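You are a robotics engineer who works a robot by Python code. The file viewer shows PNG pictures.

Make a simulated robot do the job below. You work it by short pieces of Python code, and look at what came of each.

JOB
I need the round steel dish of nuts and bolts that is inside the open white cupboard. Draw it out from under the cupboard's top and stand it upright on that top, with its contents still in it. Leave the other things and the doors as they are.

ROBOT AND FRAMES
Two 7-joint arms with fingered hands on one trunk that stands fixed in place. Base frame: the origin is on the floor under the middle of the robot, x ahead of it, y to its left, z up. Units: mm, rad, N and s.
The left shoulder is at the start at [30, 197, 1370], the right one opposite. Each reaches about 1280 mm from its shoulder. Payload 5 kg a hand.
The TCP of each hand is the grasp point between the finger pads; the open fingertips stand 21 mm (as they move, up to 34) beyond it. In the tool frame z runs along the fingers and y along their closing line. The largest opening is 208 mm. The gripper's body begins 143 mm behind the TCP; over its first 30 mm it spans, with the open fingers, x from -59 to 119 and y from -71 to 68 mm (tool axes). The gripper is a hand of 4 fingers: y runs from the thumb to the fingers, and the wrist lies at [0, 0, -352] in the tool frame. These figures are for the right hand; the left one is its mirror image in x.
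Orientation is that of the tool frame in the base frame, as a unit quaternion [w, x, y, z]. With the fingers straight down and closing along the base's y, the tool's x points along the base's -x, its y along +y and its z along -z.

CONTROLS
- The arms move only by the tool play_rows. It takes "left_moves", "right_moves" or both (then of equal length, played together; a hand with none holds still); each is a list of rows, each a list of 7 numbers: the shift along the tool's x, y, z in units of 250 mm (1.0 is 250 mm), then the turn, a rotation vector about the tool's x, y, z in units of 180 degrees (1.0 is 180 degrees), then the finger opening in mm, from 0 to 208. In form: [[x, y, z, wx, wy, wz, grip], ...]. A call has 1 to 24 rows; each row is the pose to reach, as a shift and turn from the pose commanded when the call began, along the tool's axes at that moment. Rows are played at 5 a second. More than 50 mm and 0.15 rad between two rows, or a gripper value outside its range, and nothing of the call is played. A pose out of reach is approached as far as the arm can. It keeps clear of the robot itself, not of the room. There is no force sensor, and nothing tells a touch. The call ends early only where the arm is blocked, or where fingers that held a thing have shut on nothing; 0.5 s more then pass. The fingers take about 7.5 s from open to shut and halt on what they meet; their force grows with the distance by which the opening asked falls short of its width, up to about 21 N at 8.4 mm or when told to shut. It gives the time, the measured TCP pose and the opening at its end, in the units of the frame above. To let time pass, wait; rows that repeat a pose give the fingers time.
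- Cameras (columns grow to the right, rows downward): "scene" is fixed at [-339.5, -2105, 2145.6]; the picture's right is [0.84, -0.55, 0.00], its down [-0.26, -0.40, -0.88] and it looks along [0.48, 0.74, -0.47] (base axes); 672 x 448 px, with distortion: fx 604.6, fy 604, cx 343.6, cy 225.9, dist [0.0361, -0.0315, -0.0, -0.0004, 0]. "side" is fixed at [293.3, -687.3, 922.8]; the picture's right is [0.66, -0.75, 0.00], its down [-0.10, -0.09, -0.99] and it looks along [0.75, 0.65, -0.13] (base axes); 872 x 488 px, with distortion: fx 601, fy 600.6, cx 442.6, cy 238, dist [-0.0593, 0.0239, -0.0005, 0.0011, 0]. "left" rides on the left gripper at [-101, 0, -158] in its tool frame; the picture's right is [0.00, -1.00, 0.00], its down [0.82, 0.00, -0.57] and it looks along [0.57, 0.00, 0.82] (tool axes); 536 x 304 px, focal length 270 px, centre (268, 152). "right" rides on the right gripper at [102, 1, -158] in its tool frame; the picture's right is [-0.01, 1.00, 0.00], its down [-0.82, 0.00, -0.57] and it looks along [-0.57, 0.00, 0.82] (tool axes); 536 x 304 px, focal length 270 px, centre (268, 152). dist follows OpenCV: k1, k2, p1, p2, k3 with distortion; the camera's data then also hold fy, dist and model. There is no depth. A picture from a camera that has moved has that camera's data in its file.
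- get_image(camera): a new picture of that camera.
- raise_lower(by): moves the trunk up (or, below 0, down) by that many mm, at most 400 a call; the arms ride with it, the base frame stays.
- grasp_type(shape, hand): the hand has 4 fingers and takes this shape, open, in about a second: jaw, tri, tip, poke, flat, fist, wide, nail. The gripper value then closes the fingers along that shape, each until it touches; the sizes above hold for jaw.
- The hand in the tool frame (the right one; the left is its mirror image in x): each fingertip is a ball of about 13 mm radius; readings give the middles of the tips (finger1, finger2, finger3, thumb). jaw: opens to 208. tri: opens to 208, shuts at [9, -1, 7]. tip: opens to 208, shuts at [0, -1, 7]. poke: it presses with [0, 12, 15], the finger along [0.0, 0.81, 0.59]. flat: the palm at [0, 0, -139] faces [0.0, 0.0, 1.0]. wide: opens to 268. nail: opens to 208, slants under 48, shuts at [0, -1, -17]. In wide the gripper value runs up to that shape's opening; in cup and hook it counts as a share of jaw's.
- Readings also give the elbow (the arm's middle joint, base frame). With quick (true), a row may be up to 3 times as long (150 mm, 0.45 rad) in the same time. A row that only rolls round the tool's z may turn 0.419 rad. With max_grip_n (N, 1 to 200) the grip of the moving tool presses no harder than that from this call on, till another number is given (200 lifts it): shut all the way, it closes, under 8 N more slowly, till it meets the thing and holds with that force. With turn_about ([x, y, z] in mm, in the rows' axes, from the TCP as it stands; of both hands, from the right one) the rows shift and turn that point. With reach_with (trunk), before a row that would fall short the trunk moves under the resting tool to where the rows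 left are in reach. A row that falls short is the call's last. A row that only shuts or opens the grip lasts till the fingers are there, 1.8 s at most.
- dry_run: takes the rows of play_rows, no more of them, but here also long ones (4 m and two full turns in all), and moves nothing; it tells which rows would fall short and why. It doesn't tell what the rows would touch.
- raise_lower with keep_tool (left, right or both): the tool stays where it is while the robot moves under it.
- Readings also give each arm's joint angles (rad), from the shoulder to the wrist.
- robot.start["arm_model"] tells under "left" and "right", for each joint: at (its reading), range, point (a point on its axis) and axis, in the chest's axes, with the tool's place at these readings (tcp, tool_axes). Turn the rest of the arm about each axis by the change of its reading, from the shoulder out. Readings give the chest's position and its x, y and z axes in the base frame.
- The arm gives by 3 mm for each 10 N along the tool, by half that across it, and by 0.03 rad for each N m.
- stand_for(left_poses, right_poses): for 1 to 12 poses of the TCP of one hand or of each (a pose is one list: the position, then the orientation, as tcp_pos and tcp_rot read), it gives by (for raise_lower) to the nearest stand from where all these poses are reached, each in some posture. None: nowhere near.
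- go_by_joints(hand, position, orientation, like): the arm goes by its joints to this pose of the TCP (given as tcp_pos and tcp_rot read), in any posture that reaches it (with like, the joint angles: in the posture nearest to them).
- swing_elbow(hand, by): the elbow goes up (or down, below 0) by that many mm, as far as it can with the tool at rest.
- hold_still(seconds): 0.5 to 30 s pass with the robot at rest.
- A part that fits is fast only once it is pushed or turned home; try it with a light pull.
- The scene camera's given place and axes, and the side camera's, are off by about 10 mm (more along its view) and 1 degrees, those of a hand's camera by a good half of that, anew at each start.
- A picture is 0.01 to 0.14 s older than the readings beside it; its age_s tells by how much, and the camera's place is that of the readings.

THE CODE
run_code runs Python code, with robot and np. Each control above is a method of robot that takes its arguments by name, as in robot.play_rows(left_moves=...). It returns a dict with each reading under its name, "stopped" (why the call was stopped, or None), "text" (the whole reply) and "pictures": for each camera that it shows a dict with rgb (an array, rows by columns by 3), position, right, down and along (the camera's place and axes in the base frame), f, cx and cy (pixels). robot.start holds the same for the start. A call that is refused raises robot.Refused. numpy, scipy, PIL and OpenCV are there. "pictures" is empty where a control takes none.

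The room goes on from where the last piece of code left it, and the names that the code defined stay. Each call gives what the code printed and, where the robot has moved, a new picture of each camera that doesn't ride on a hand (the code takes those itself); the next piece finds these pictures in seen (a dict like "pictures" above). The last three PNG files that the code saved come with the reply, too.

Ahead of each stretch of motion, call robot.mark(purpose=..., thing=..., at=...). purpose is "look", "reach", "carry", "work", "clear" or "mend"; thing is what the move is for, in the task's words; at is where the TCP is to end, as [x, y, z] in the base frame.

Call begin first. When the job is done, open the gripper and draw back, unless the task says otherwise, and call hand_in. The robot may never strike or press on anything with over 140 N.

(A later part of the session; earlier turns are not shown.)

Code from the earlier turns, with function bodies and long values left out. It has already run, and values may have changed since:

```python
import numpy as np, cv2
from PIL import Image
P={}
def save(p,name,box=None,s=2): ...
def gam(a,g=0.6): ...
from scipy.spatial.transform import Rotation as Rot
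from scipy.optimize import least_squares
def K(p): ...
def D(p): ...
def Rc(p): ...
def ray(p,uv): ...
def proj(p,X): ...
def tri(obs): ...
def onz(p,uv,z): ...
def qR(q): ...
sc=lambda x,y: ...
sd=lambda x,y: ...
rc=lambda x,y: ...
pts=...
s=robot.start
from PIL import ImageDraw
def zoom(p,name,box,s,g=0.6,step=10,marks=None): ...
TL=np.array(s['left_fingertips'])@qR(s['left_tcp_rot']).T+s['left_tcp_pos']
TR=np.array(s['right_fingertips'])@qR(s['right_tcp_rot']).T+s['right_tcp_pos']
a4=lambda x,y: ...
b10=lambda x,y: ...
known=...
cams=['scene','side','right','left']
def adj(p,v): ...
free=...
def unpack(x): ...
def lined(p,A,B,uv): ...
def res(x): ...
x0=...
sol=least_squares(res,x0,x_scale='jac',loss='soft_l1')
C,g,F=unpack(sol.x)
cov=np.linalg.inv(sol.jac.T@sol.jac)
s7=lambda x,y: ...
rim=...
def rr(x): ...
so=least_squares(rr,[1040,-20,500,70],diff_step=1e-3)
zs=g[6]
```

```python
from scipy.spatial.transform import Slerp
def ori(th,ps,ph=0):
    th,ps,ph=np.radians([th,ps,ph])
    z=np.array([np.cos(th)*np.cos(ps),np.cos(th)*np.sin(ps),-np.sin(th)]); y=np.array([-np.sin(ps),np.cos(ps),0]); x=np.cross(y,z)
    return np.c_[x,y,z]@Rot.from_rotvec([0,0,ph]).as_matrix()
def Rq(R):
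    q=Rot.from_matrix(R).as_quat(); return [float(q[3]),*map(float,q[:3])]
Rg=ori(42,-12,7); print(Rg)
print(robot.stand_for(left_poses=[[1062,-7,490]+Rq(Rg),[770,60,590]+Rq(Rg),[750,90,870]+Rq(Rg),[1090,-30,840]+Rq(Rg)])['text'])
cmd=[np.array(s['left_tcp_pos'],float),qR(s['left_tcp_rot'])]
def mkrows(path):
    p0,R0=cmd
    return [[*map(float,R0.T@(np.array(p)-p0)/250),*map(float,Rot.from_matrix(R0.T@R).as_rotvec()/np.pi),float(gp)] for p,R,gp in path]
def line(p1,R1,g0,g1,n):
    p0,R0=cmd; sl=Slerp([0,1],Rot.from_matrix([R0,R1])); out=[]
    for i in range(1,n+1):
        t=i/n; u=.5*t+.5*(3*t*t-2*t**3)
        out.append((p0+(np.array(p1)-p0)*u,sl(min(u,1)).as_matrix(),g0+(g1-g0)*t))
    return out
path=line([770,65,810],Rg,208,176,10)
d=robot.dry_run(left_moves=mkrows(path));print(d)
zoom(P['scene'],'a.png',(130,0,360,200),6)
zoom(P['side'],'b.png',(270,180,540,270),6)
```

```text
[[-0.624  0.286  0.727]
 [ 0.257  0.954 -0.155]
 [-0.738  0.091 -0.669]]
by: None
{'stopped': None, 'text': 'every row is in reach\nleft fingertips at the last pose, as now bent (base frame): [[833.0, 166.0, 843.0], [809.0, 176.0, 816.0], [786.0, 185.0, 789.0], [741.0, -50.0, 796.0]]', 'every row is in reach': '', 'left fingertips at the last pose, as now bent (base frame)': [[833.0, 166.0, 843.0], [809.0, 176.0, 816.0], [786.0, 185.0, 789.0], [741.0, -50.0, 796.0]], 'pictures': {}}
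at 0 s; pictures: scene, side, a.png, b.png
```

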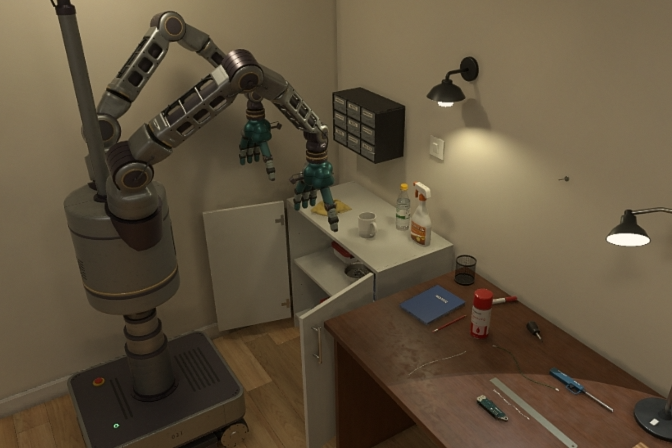

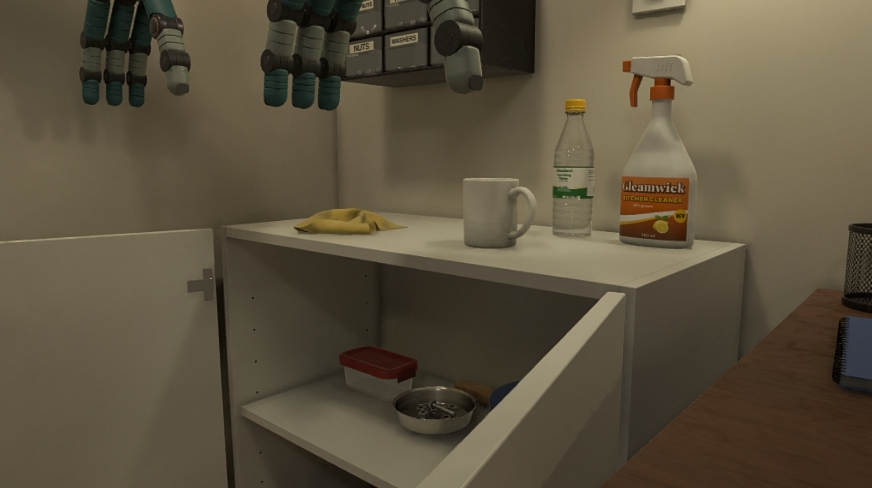

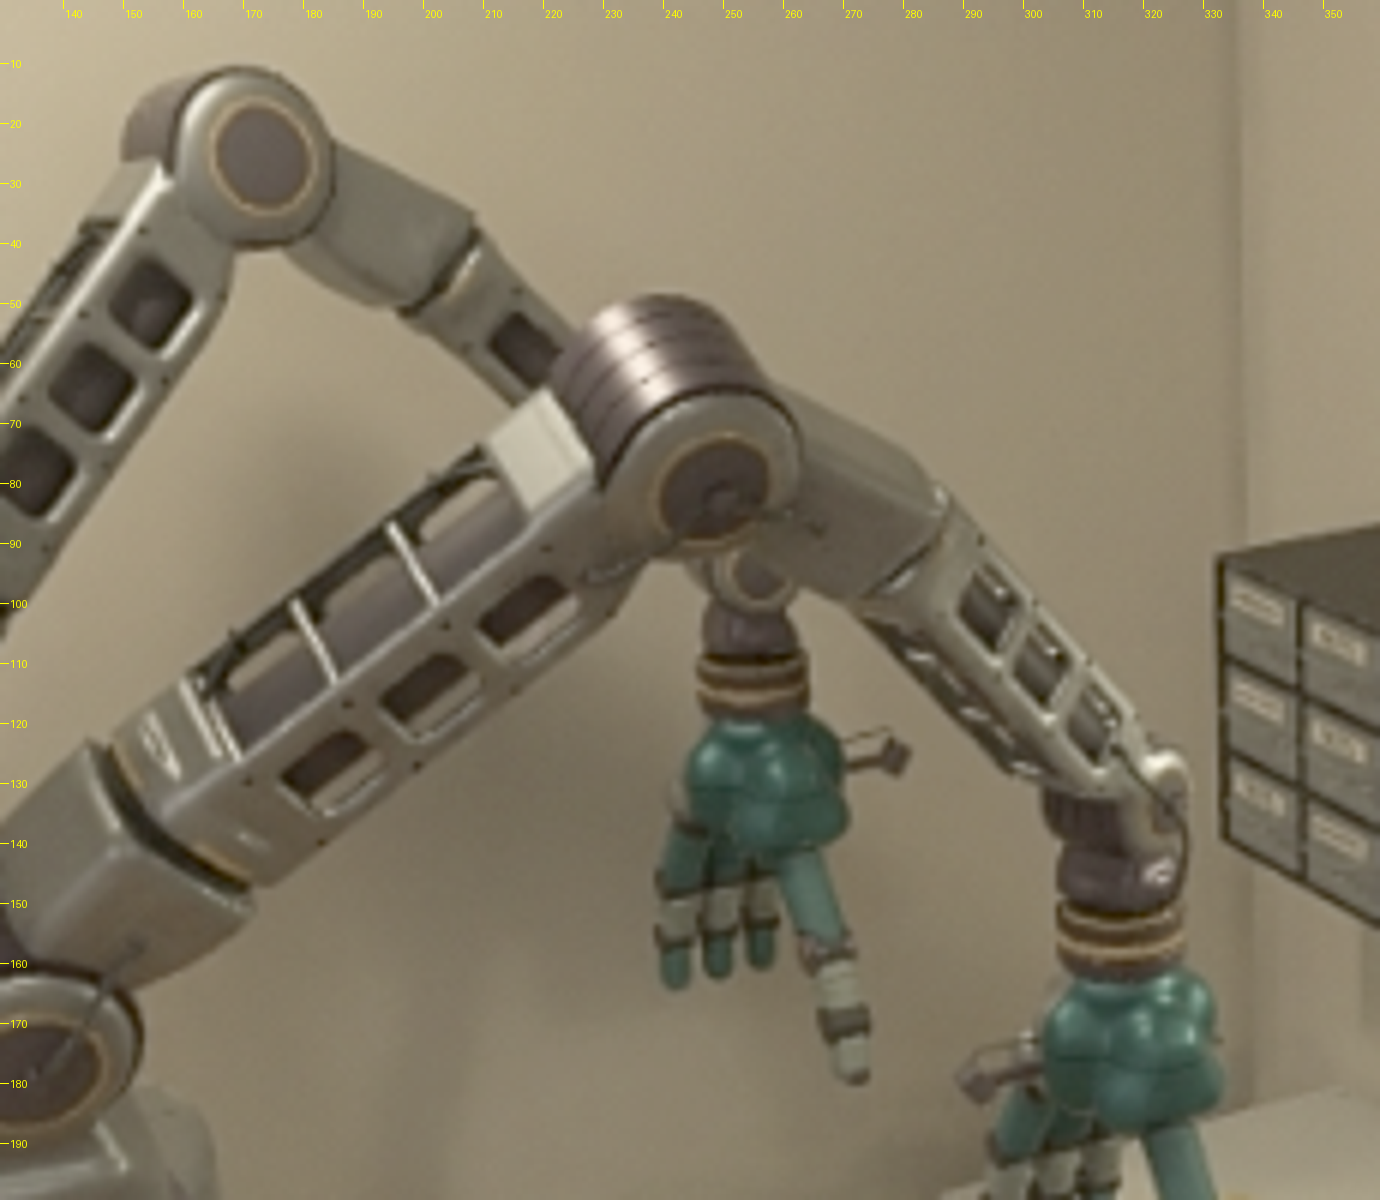

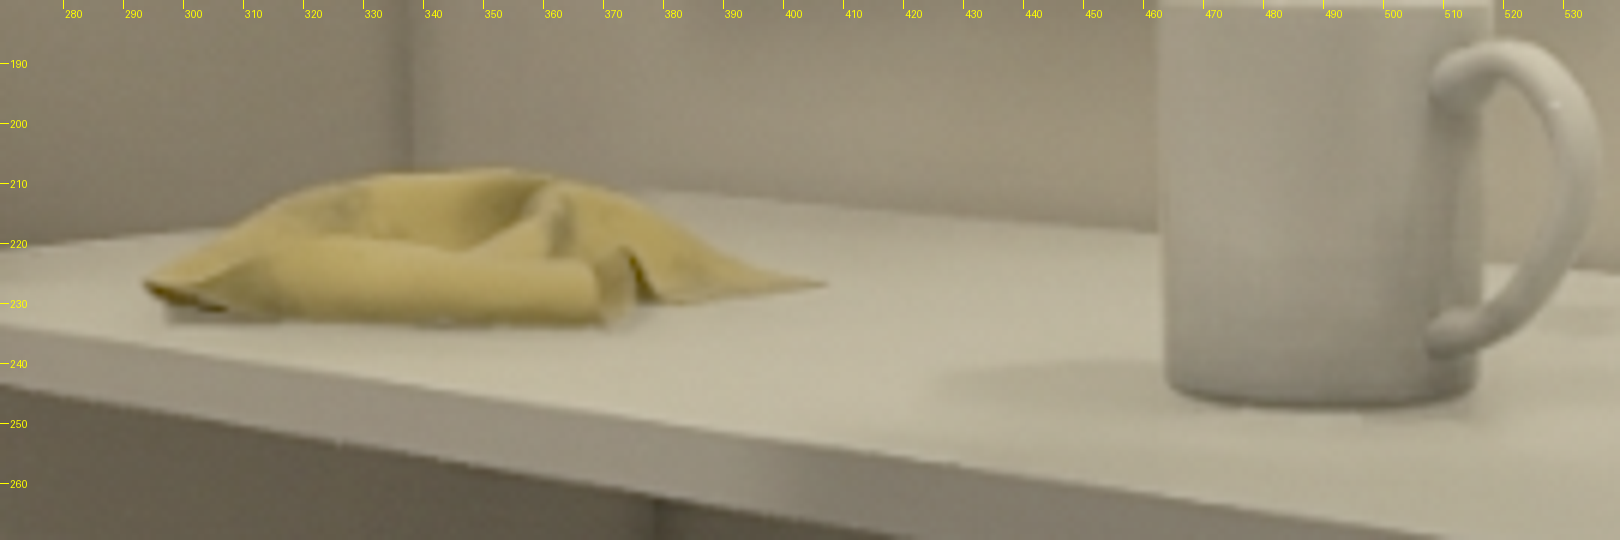

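```python
for p in [[1062,-7,490],[770,60,590],[750,90,870],[1090,-30,840],[1040,-7,490],[1000,-7,490]]:
    print(p,robot.stand_for(left_poses=[p+Rq(Rg)])['text'])
for th in [25,30,35,40,45,50]:
    print(th,[robot.stand_for(left_poses=[[1062,-7,490]+Rq(ori(th,ps,7))])['text'] for ps in [0,-12,-24]])
am=s['arm_model']['left']
def FK(q,chest=s['chest position'],axes=s['chest axes']):
    R=np.eye(3);t=np.zeros(3);J=[]
    for a,p,q0,qi in zip(am['axis'],am['point'],am['at'],q):
        p=np.array(p);J.append(R@p+t)
        Ri=Rot.from_rotvec(np.array(a)/np.linalg.norm(a)*(qi-q0)).as_matrix()
        t=R@(p-Ri@p)+t;R=R@Ri
    A=np.array(axes).T
    return A@(R@am['tcp']+t)+chest,A@R@np.array(am['tool_axes']).T,np.array(J)@A.T+chest
def IK(p,R,q0,dz):
    ch=np.array(s['chest position'])+[0,0,dz];rg=np.array(am['range'])
    def f(q):
        a,b,_=FK(q,ch);return np.r_[a-p,300*Rot.from_matrix(b.T@R).as_rotvec(),1*(q-q0)]
    so=least_squares(f,q0,bounds=(rg[:,0],rg[:,1]));return so.x,np.abs(so.fun[:6]).max(),FK(so.x,ch)[2][[3,5]]
print(FK(s['left_joint angles'])[:2])
q=np.array(s['left_joint angles'])
for p in [[770,60,590],[900,30,530],[1062,-7,490]]:
    q,e,J=IK(np.array(p),Rg,q,-220);print(p,q,e,J)
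```

```text
[1062, -7, 490] by: None
[770, 60, 590] by: 0.0
[750, 90, 870] by: 0.0
[1090, -30, 840] by: -200.0
[1040, -7, 490] by: None
[1000, -7, 490] by: -200.0
25 ['by: None', 'by: None', 'by: None']
30 ['by: None', 'by: None', 'by: None']
35 ['by: None', 'by: None', 'by: None']
40 ['by: None', 'by: None', 'by: None']
45 ['by: None', 'by: None', 'by: None']
50 ['by: None', 'by: None', 'by: None']
(array([ 693.558,  278.857, 1038.349]), array([[-1.   ,  0.003,  0.003],
       [ 0.003,  1.   , -0.001],
       [-0.003, -0.001, -1.   ]]))
[770, 60, 590] [-0.23   1.293 -0.311  1.951 -0.029 -0.875  1.382] 0.009096331768135001 [[ 491.922  139.075 1268.179]
 [ 514.095  114.414  825.659]]
[900, 30, 530] [-0.189  1.466 -0.299  1.499 -0.019 -0.601  1.389] 0.0020951156636783708 [[ 503.922  126.394 1184.597]
 [ 644.079   84.41   765.648]]
[1062, -7, 490] [-0.103  1.788 -0.303  0.675 -0.011 -0.11   1.393] 0.009685658923672236 [[ 487.197  114.977 1026.78 ]
 [ 806.069   47.412  725.649]]
at 0 s; pictures: scene, side
```

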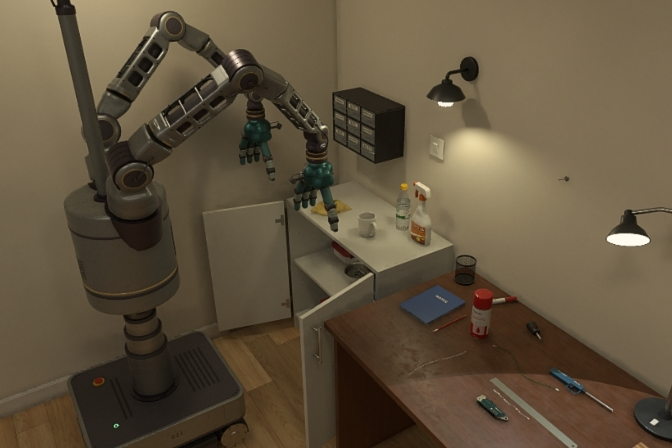

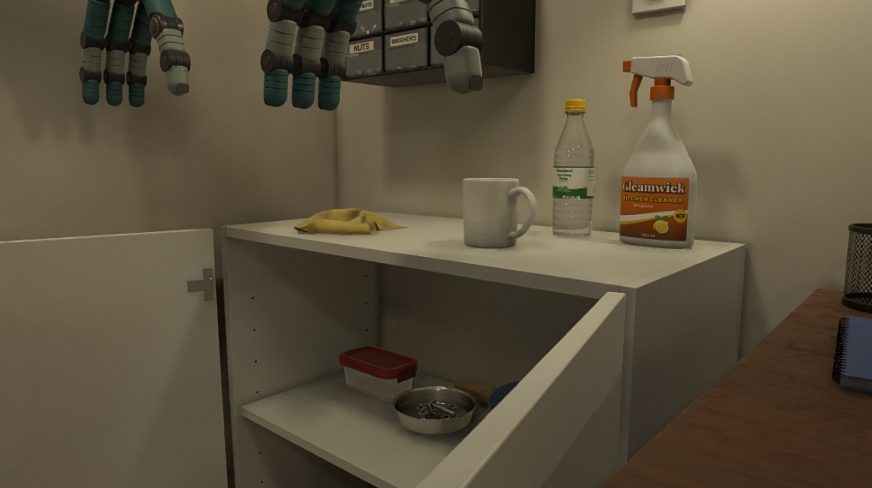

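```python
for x in [1040,1062,1080,1100,1130]:
    d=robot.dry_run(left_moves=mkrows([([770,65,810],Rg,176),([900,30,750],Rg,176),([x,-7,708],Rg,176)]));print(x,d['text'])
for x in [1090,1130,1170]:
    d=robot.dry_run(left_moves=mkrows([([770,65,870],Rg,176),([x,-30,840],Rg,176)]));print(x,d['text'])
```

```text
1040 every row is in reach
left fingertips at the last pose, as now bent (base frame): [[1103.0, 95.0, 742.0], [1080.0, 104.0, 715.0], [1057.0, 114.0, 687.0], [1011.0, -122.0, 694.0]]
1062 every row is in reach
left fingertips at the last pose, as now bent (base frame): [[1125.0, 95.0, 742.0], [1102.0, 104.0, 715.0], [1079.0, 114.0, 687.0], [1033.0, -122.0, 694.0]]
1080 every row is in reach
left fingertips at the last pose, as now bent (base frame): [[1143.0, 95.0, 742.0], [1120.0, 104.0, 715.0], [1097.0, 114.0, 687.0], [1051.0, -122.0, 695.0]]
1100 left hand would fall short: row 3 (row 3: the arm is stretched; short by 6.0 mm and 0.0 rad; the last pose is in reach with the trunk moved by -50.0 mm; with reach_with the robot looks for a place from which the rows are in reach)
left fingertips at the last pose, as now bent (base frame): [[1163.0, 95.0, 742.0], [1140.0, 104.0, 715.0], [1117.0, 114.0, 687.0], [1071.0, -122.0, 695.0]]
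1130 left hand would fall short: row 3 (row 3: the arm is stretched; short by 34.0 mm and 0.0 rad; the last pose is in reach with the trunk moved by -100.0 mm; with reach_with the robot looks for a place from which the rows are in reach)
left fingertips at the last pose, as now bent (base frame): [[1193.0, 95.0, 742.0], [1170.0, 104.0, 715.0], [1147.0, 114.0, 688.0], [1101.0, -122.0, 695.0]]
1090 every row is in reach
left fingertips at the last pose, as now bent (base frame): [[1153.0, 72.0, 874.0], [1130.0, 81.0, 847.0], [1107.0, 91.0, 819.0], [1061.0, -145.0, 827.0]]
1130 every row is in reach
left fingertips at the last pose, as now bent (base frame): [[1193.0, 72.0, 874.0], [1170.0, 81.0, 847.0], [1147.0, 91.0, 820.0], [1101.0, -145.0, 827.0]]
1170 left hand would fall short: row 2 (row 2: the arm is stretched; short by 23.0 mm and 0.0 rad; the last pose is in reach with the trunk moved by -100.0 mm; with reach_with the robot looks for a place from which the rows are in reach)
left fingertips at the last pose, as now bent (base frame): [[1233.0, 72.0, 874.0], [1210.0, 81.0, 847.0], [1187.0, 91.0, 820.0], [1141.0, -145.0, 827.0]]
at 0 s; pictures: scene, side
```

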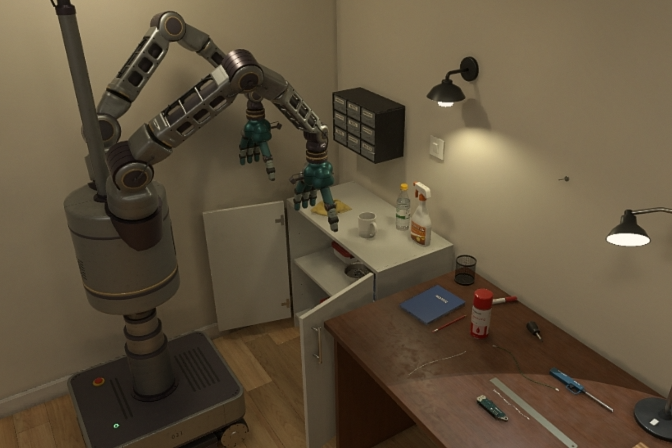

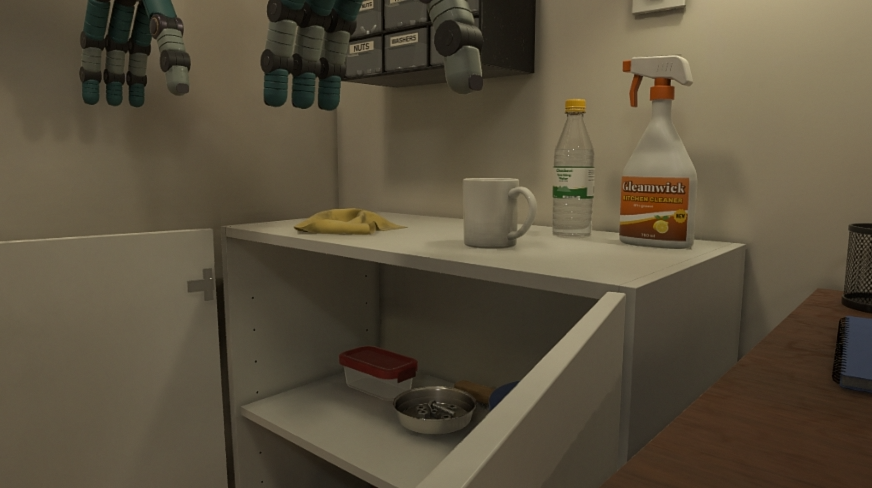

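```python
def play(path,**k):
    r=robot.play_rows(left_moves=mkrows(path),**k)
    cmd[0]=np.array(path[-1][0],float);cmd[1]=path[-1][1]
    print(r['text']); err(r); return r
def err(r): print('err',np.array(r['left_tcp_pos'])-cmd[0],Rot.from_matrix(qR(r['left_tcp_rot'])@cmd[1].T).as_rotvec())
robot.mark(purpose='reach',thing='round steel dish of nuts and bolts',at=[755,65,590])
r=play(line([755,65,810],Rg,208,180,10))
if r['stopped'] is None:
    r=robot.raise_lower(by=-220); cmd[0]=cmd[0]+[0,0,-220]; print(r['text']); err(r)
def pics(): return {c:robot.get_image(camera=c)['pictures'][c] for c in cams}
P1=pics(); r1=r
save(gam(P1['left']['rgb']),'l.png',s=3);save(gam(P1['right']['rgb']),'r.png',s=3)
```

```text
clock: 3.1
left_tcp_pos: [755.0, 64.3, 810.2]
left_tcp_rot: [0.406, 0.149, 0.902, -0.016]
left_finger_gap: 179.5
left_shape: jaw
left_fingertips: [[-37.2, 101.7, 9.4], [-0.5, 102.2, 9.0], [37.7, 101.9, 9.7], [-0.5, -103.6, 5.1]]
left_joint angles: [-0.476, 1.395, -0.56, 2.004, -0.08, -0.935, 1.733]
left_elbow: [466.3, 26.1, 1483.8]
right_tcp_pos: [718.2, -223.8, 1001.8]
right_tcp_rot: [-0.001, 0.0, 1.0, 0.001]
right_finger_gap: 208.0
right_shape: jaw
right_fingertips: [[37.0, 115.7, 9.3], [-0.5, 116.1, 9.0], [-36.7, 116.1, 9.0], [0.0, -120.0, 6.5]]
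right_joint angles: [0.072, 0.778, 0.044, 1.663, -0.565, 0.766, -1.185]
right_elbow: [396.9, -327.2, 1652.0]
left joints allow a turn about the tool's z of: [5.76, -3.84]
trunk travel left (down, up): [-222.0, 268.0]
chest position: [5.2, -2.3, 1366.5]
chest axes: [[1.0, -0.0001, -0.0044], [0.0001, 1.0, 0.0009], [0.0044, -0.0009, 1.0]]
err [ 0.  -0.7  0.2] [0.002 0.001 0.005]
clock: 6.4
left_tcp_pos: [755.8, 64.8, 589.2]
left_tcp_rot: [0.406, 0.149, 0.902, -0.016]
left_finger_gap: 179.4
left_shape: jaw
left_fingertips: [[-37.2, 101.7, 9.4], [-0.5, 102.2, 9.0], [37.7, 101.9, 9.7], [0.5, -104.9, 6.3]]
left_joint angles: [-0.473, 1.396, -0.559, 1.998, -0.082, -0.934, 1.733]
left_elbow: [464.6, 27.8, 1262.4]
right_tcp_pos: [717.7, -224.0, 782.3]
right_tcp_rot: [-0.001, 0.0, 1.0, 0.001]
right_finger_gap: 208.0
right_shape: jaw
right_fingertips: [[37.0, 115.7, 9.3], [-0.5, 116.1, 9.0], [-36.7, 116.1, 9.0], [0.0, -120.0, 6.5]]
right_joint angles: [0.072, 0.78, 0.045, 1.662, -0.567, 0.768, -1.185]
right_elbow: [397.0, -324.9, 1435.4]
trunk travel left (down, up): [-2.0, 488.0]
chest position: [4.6, -1.5, 1149.5]
chest axes: [[1.0, 0.0, -0.0044], [0.0, 1.0, 0.0008], [0.0044, -0.0008, 1.0]]
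err [ 0.8 -0.2 -0.8] [0.002 0.001 0.005]
at 6 s; pictures: scene, side, l.png, r.png
```

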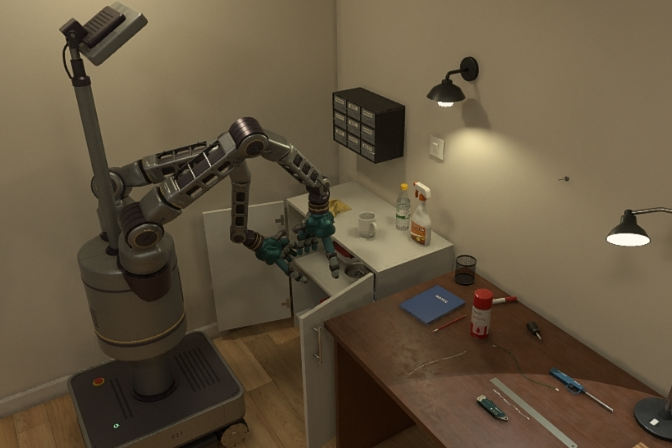

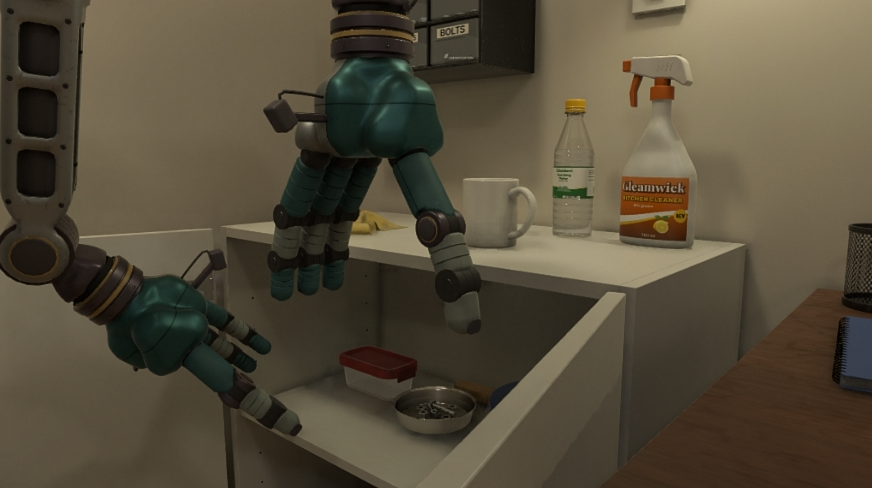

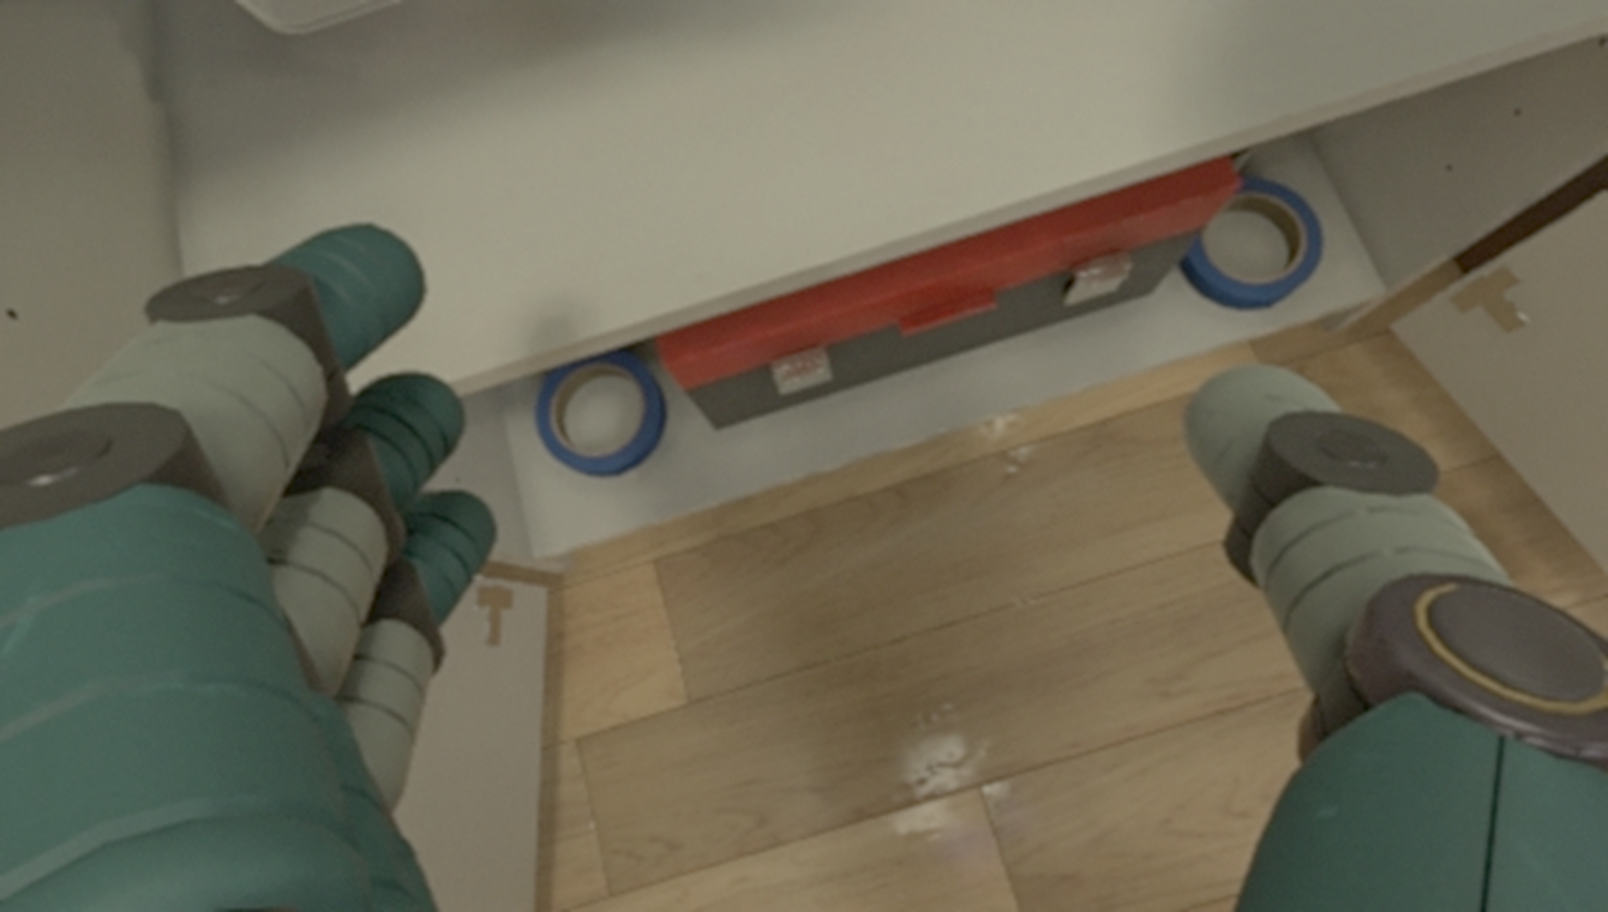

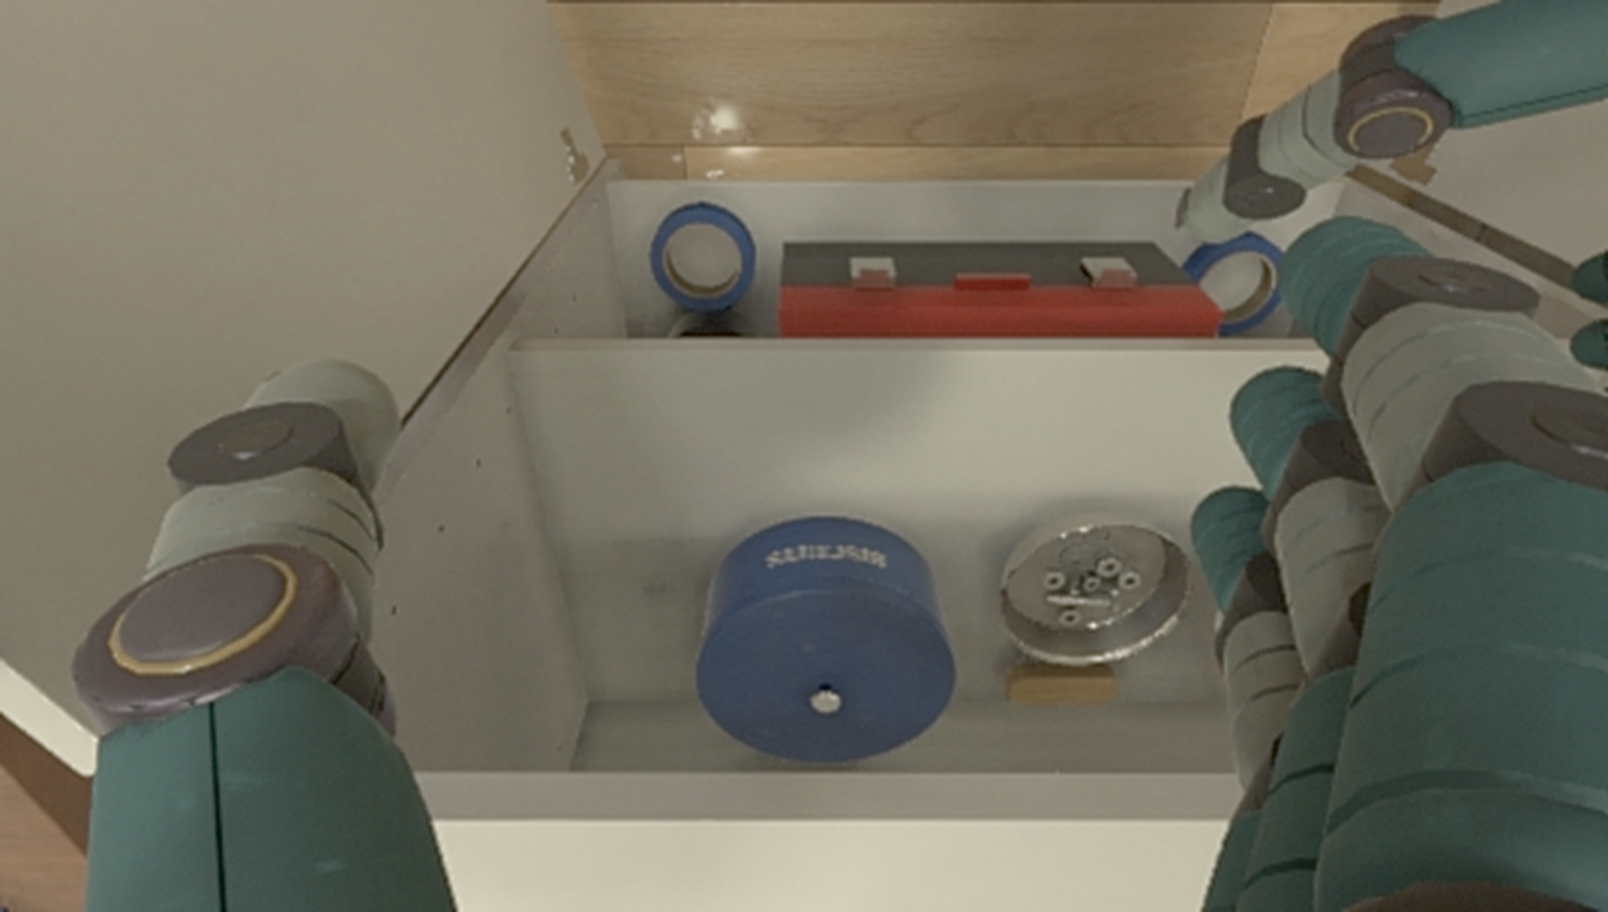

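```python
from scipy.interpolate import make_interp_spline, BSpline
def curve(ctrl,R1,g0,g1,n,ease=.5):
    p0,R0=cmd; c=np.array([p0]+[np.array(a,float) for a in ctrl]); k=min(2,len(c)-1)
    t=np.r_[[0]*k,np.linspace(0,1,len(c)-k+1),[1]*k]; X=BSpline(t,c,k)(np.linspace(0,1,1000))
    L=np.r_[0,np.cumsum(np.linalg.norm(np.diff(X,axis=0),axis=1))]; sl=Slerp([0,1],Rot.from_matrix([R0,R1])); out=[]
    for i in range(1,n+1):
        tt=i/n; u=min(1,(1-ease)*tt+ease*(3*tt*tt-2*tt**3))
        out.append((np.array([np.interp(u*L[-1],L,X[:,j]) for j in range(3)]),sl(u).as_matrix(),g0+(g1-g0)*tt))
    return out
path=curve([[820,50,530],[982,14,522]],Rg,180,180,9)
print([p[0].round() for p in path])
robot.mark(purpose='reach',thing='round steel dish of nuts and bolts',at=[982,14,522])
r2=r=play(path)
P2=pics()
save(gam(P2['left']['rgb']),'l.png',s=3);save(gam(P2['right']['rgb']),'r.png',s=3);save(gam(P2['side']['rgb']),'s.png',(150,200,550,470),4)
```

```text
[array([769.,  62., 579.]), array([789.,  57., 566.]), array([816.,  51., 553.]), array([847.,  44., 542.]), array([879.,  37., 534.]), array([911.,  30., 529.]), array([940.,  23., 525.]), array([965.,  18., 523.]), array([982.,  14., 522.])]
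clock: 8.7
left_tcp_pos: [981.3, 14.8, 523.0]
left_tcp_rot: [0.404, 0.15, 0.902, -0.017]
left_finger_gap: 179.4
left_shape: jaw
left_fingertips: [[-37.2, 101.7, 9.4], [-0.5, 102.2, 9.0], [37.7, 101.9, 9.7], [0.5, -104.9, 6.3]]
left_joint angles: [-0.3, 1.593, -0.506, 1.229, -0.155, -0.417, 1.763]
left_elbow: [489.7, 66.7, 1142.9]
right_tcp_pos: [718.5, -223.5, 782.3]
right_tcp_rot: [-0.001, 0.0, 1.0, 0.001]
right_finger_gap: 208.0
right_shape: jaw
right_fingertips: [[37.0, 115.7, 9.3], [-0.5, 116.1, 9.0], [-36.7, 116.1, 9.0], [0.0, -120.0, 6.5]]
right_joint angles: [0.072, 0.777, 0.045, 1.663, -0.567, 0.766, -1.185]
right_elbow: [395.4, -325.7, 1431.1]
left joints allow a turn about the tool's z of: [5.934, -3.84]
trunk travel left (down, up): [-2.0, 488.0]
chest position: [6.0, -0.2, 1146.8]
chest axes: [[1.0, 0.0, -0.005], [0.0, 1.0, 0.0009], [0.005, -0.0009, 1.0]]
err [-0.7  0.8  1. ] [0.001 0.005 0.002]
at 9 s; pictures: scene, side, l.png, r.png, s.png
```

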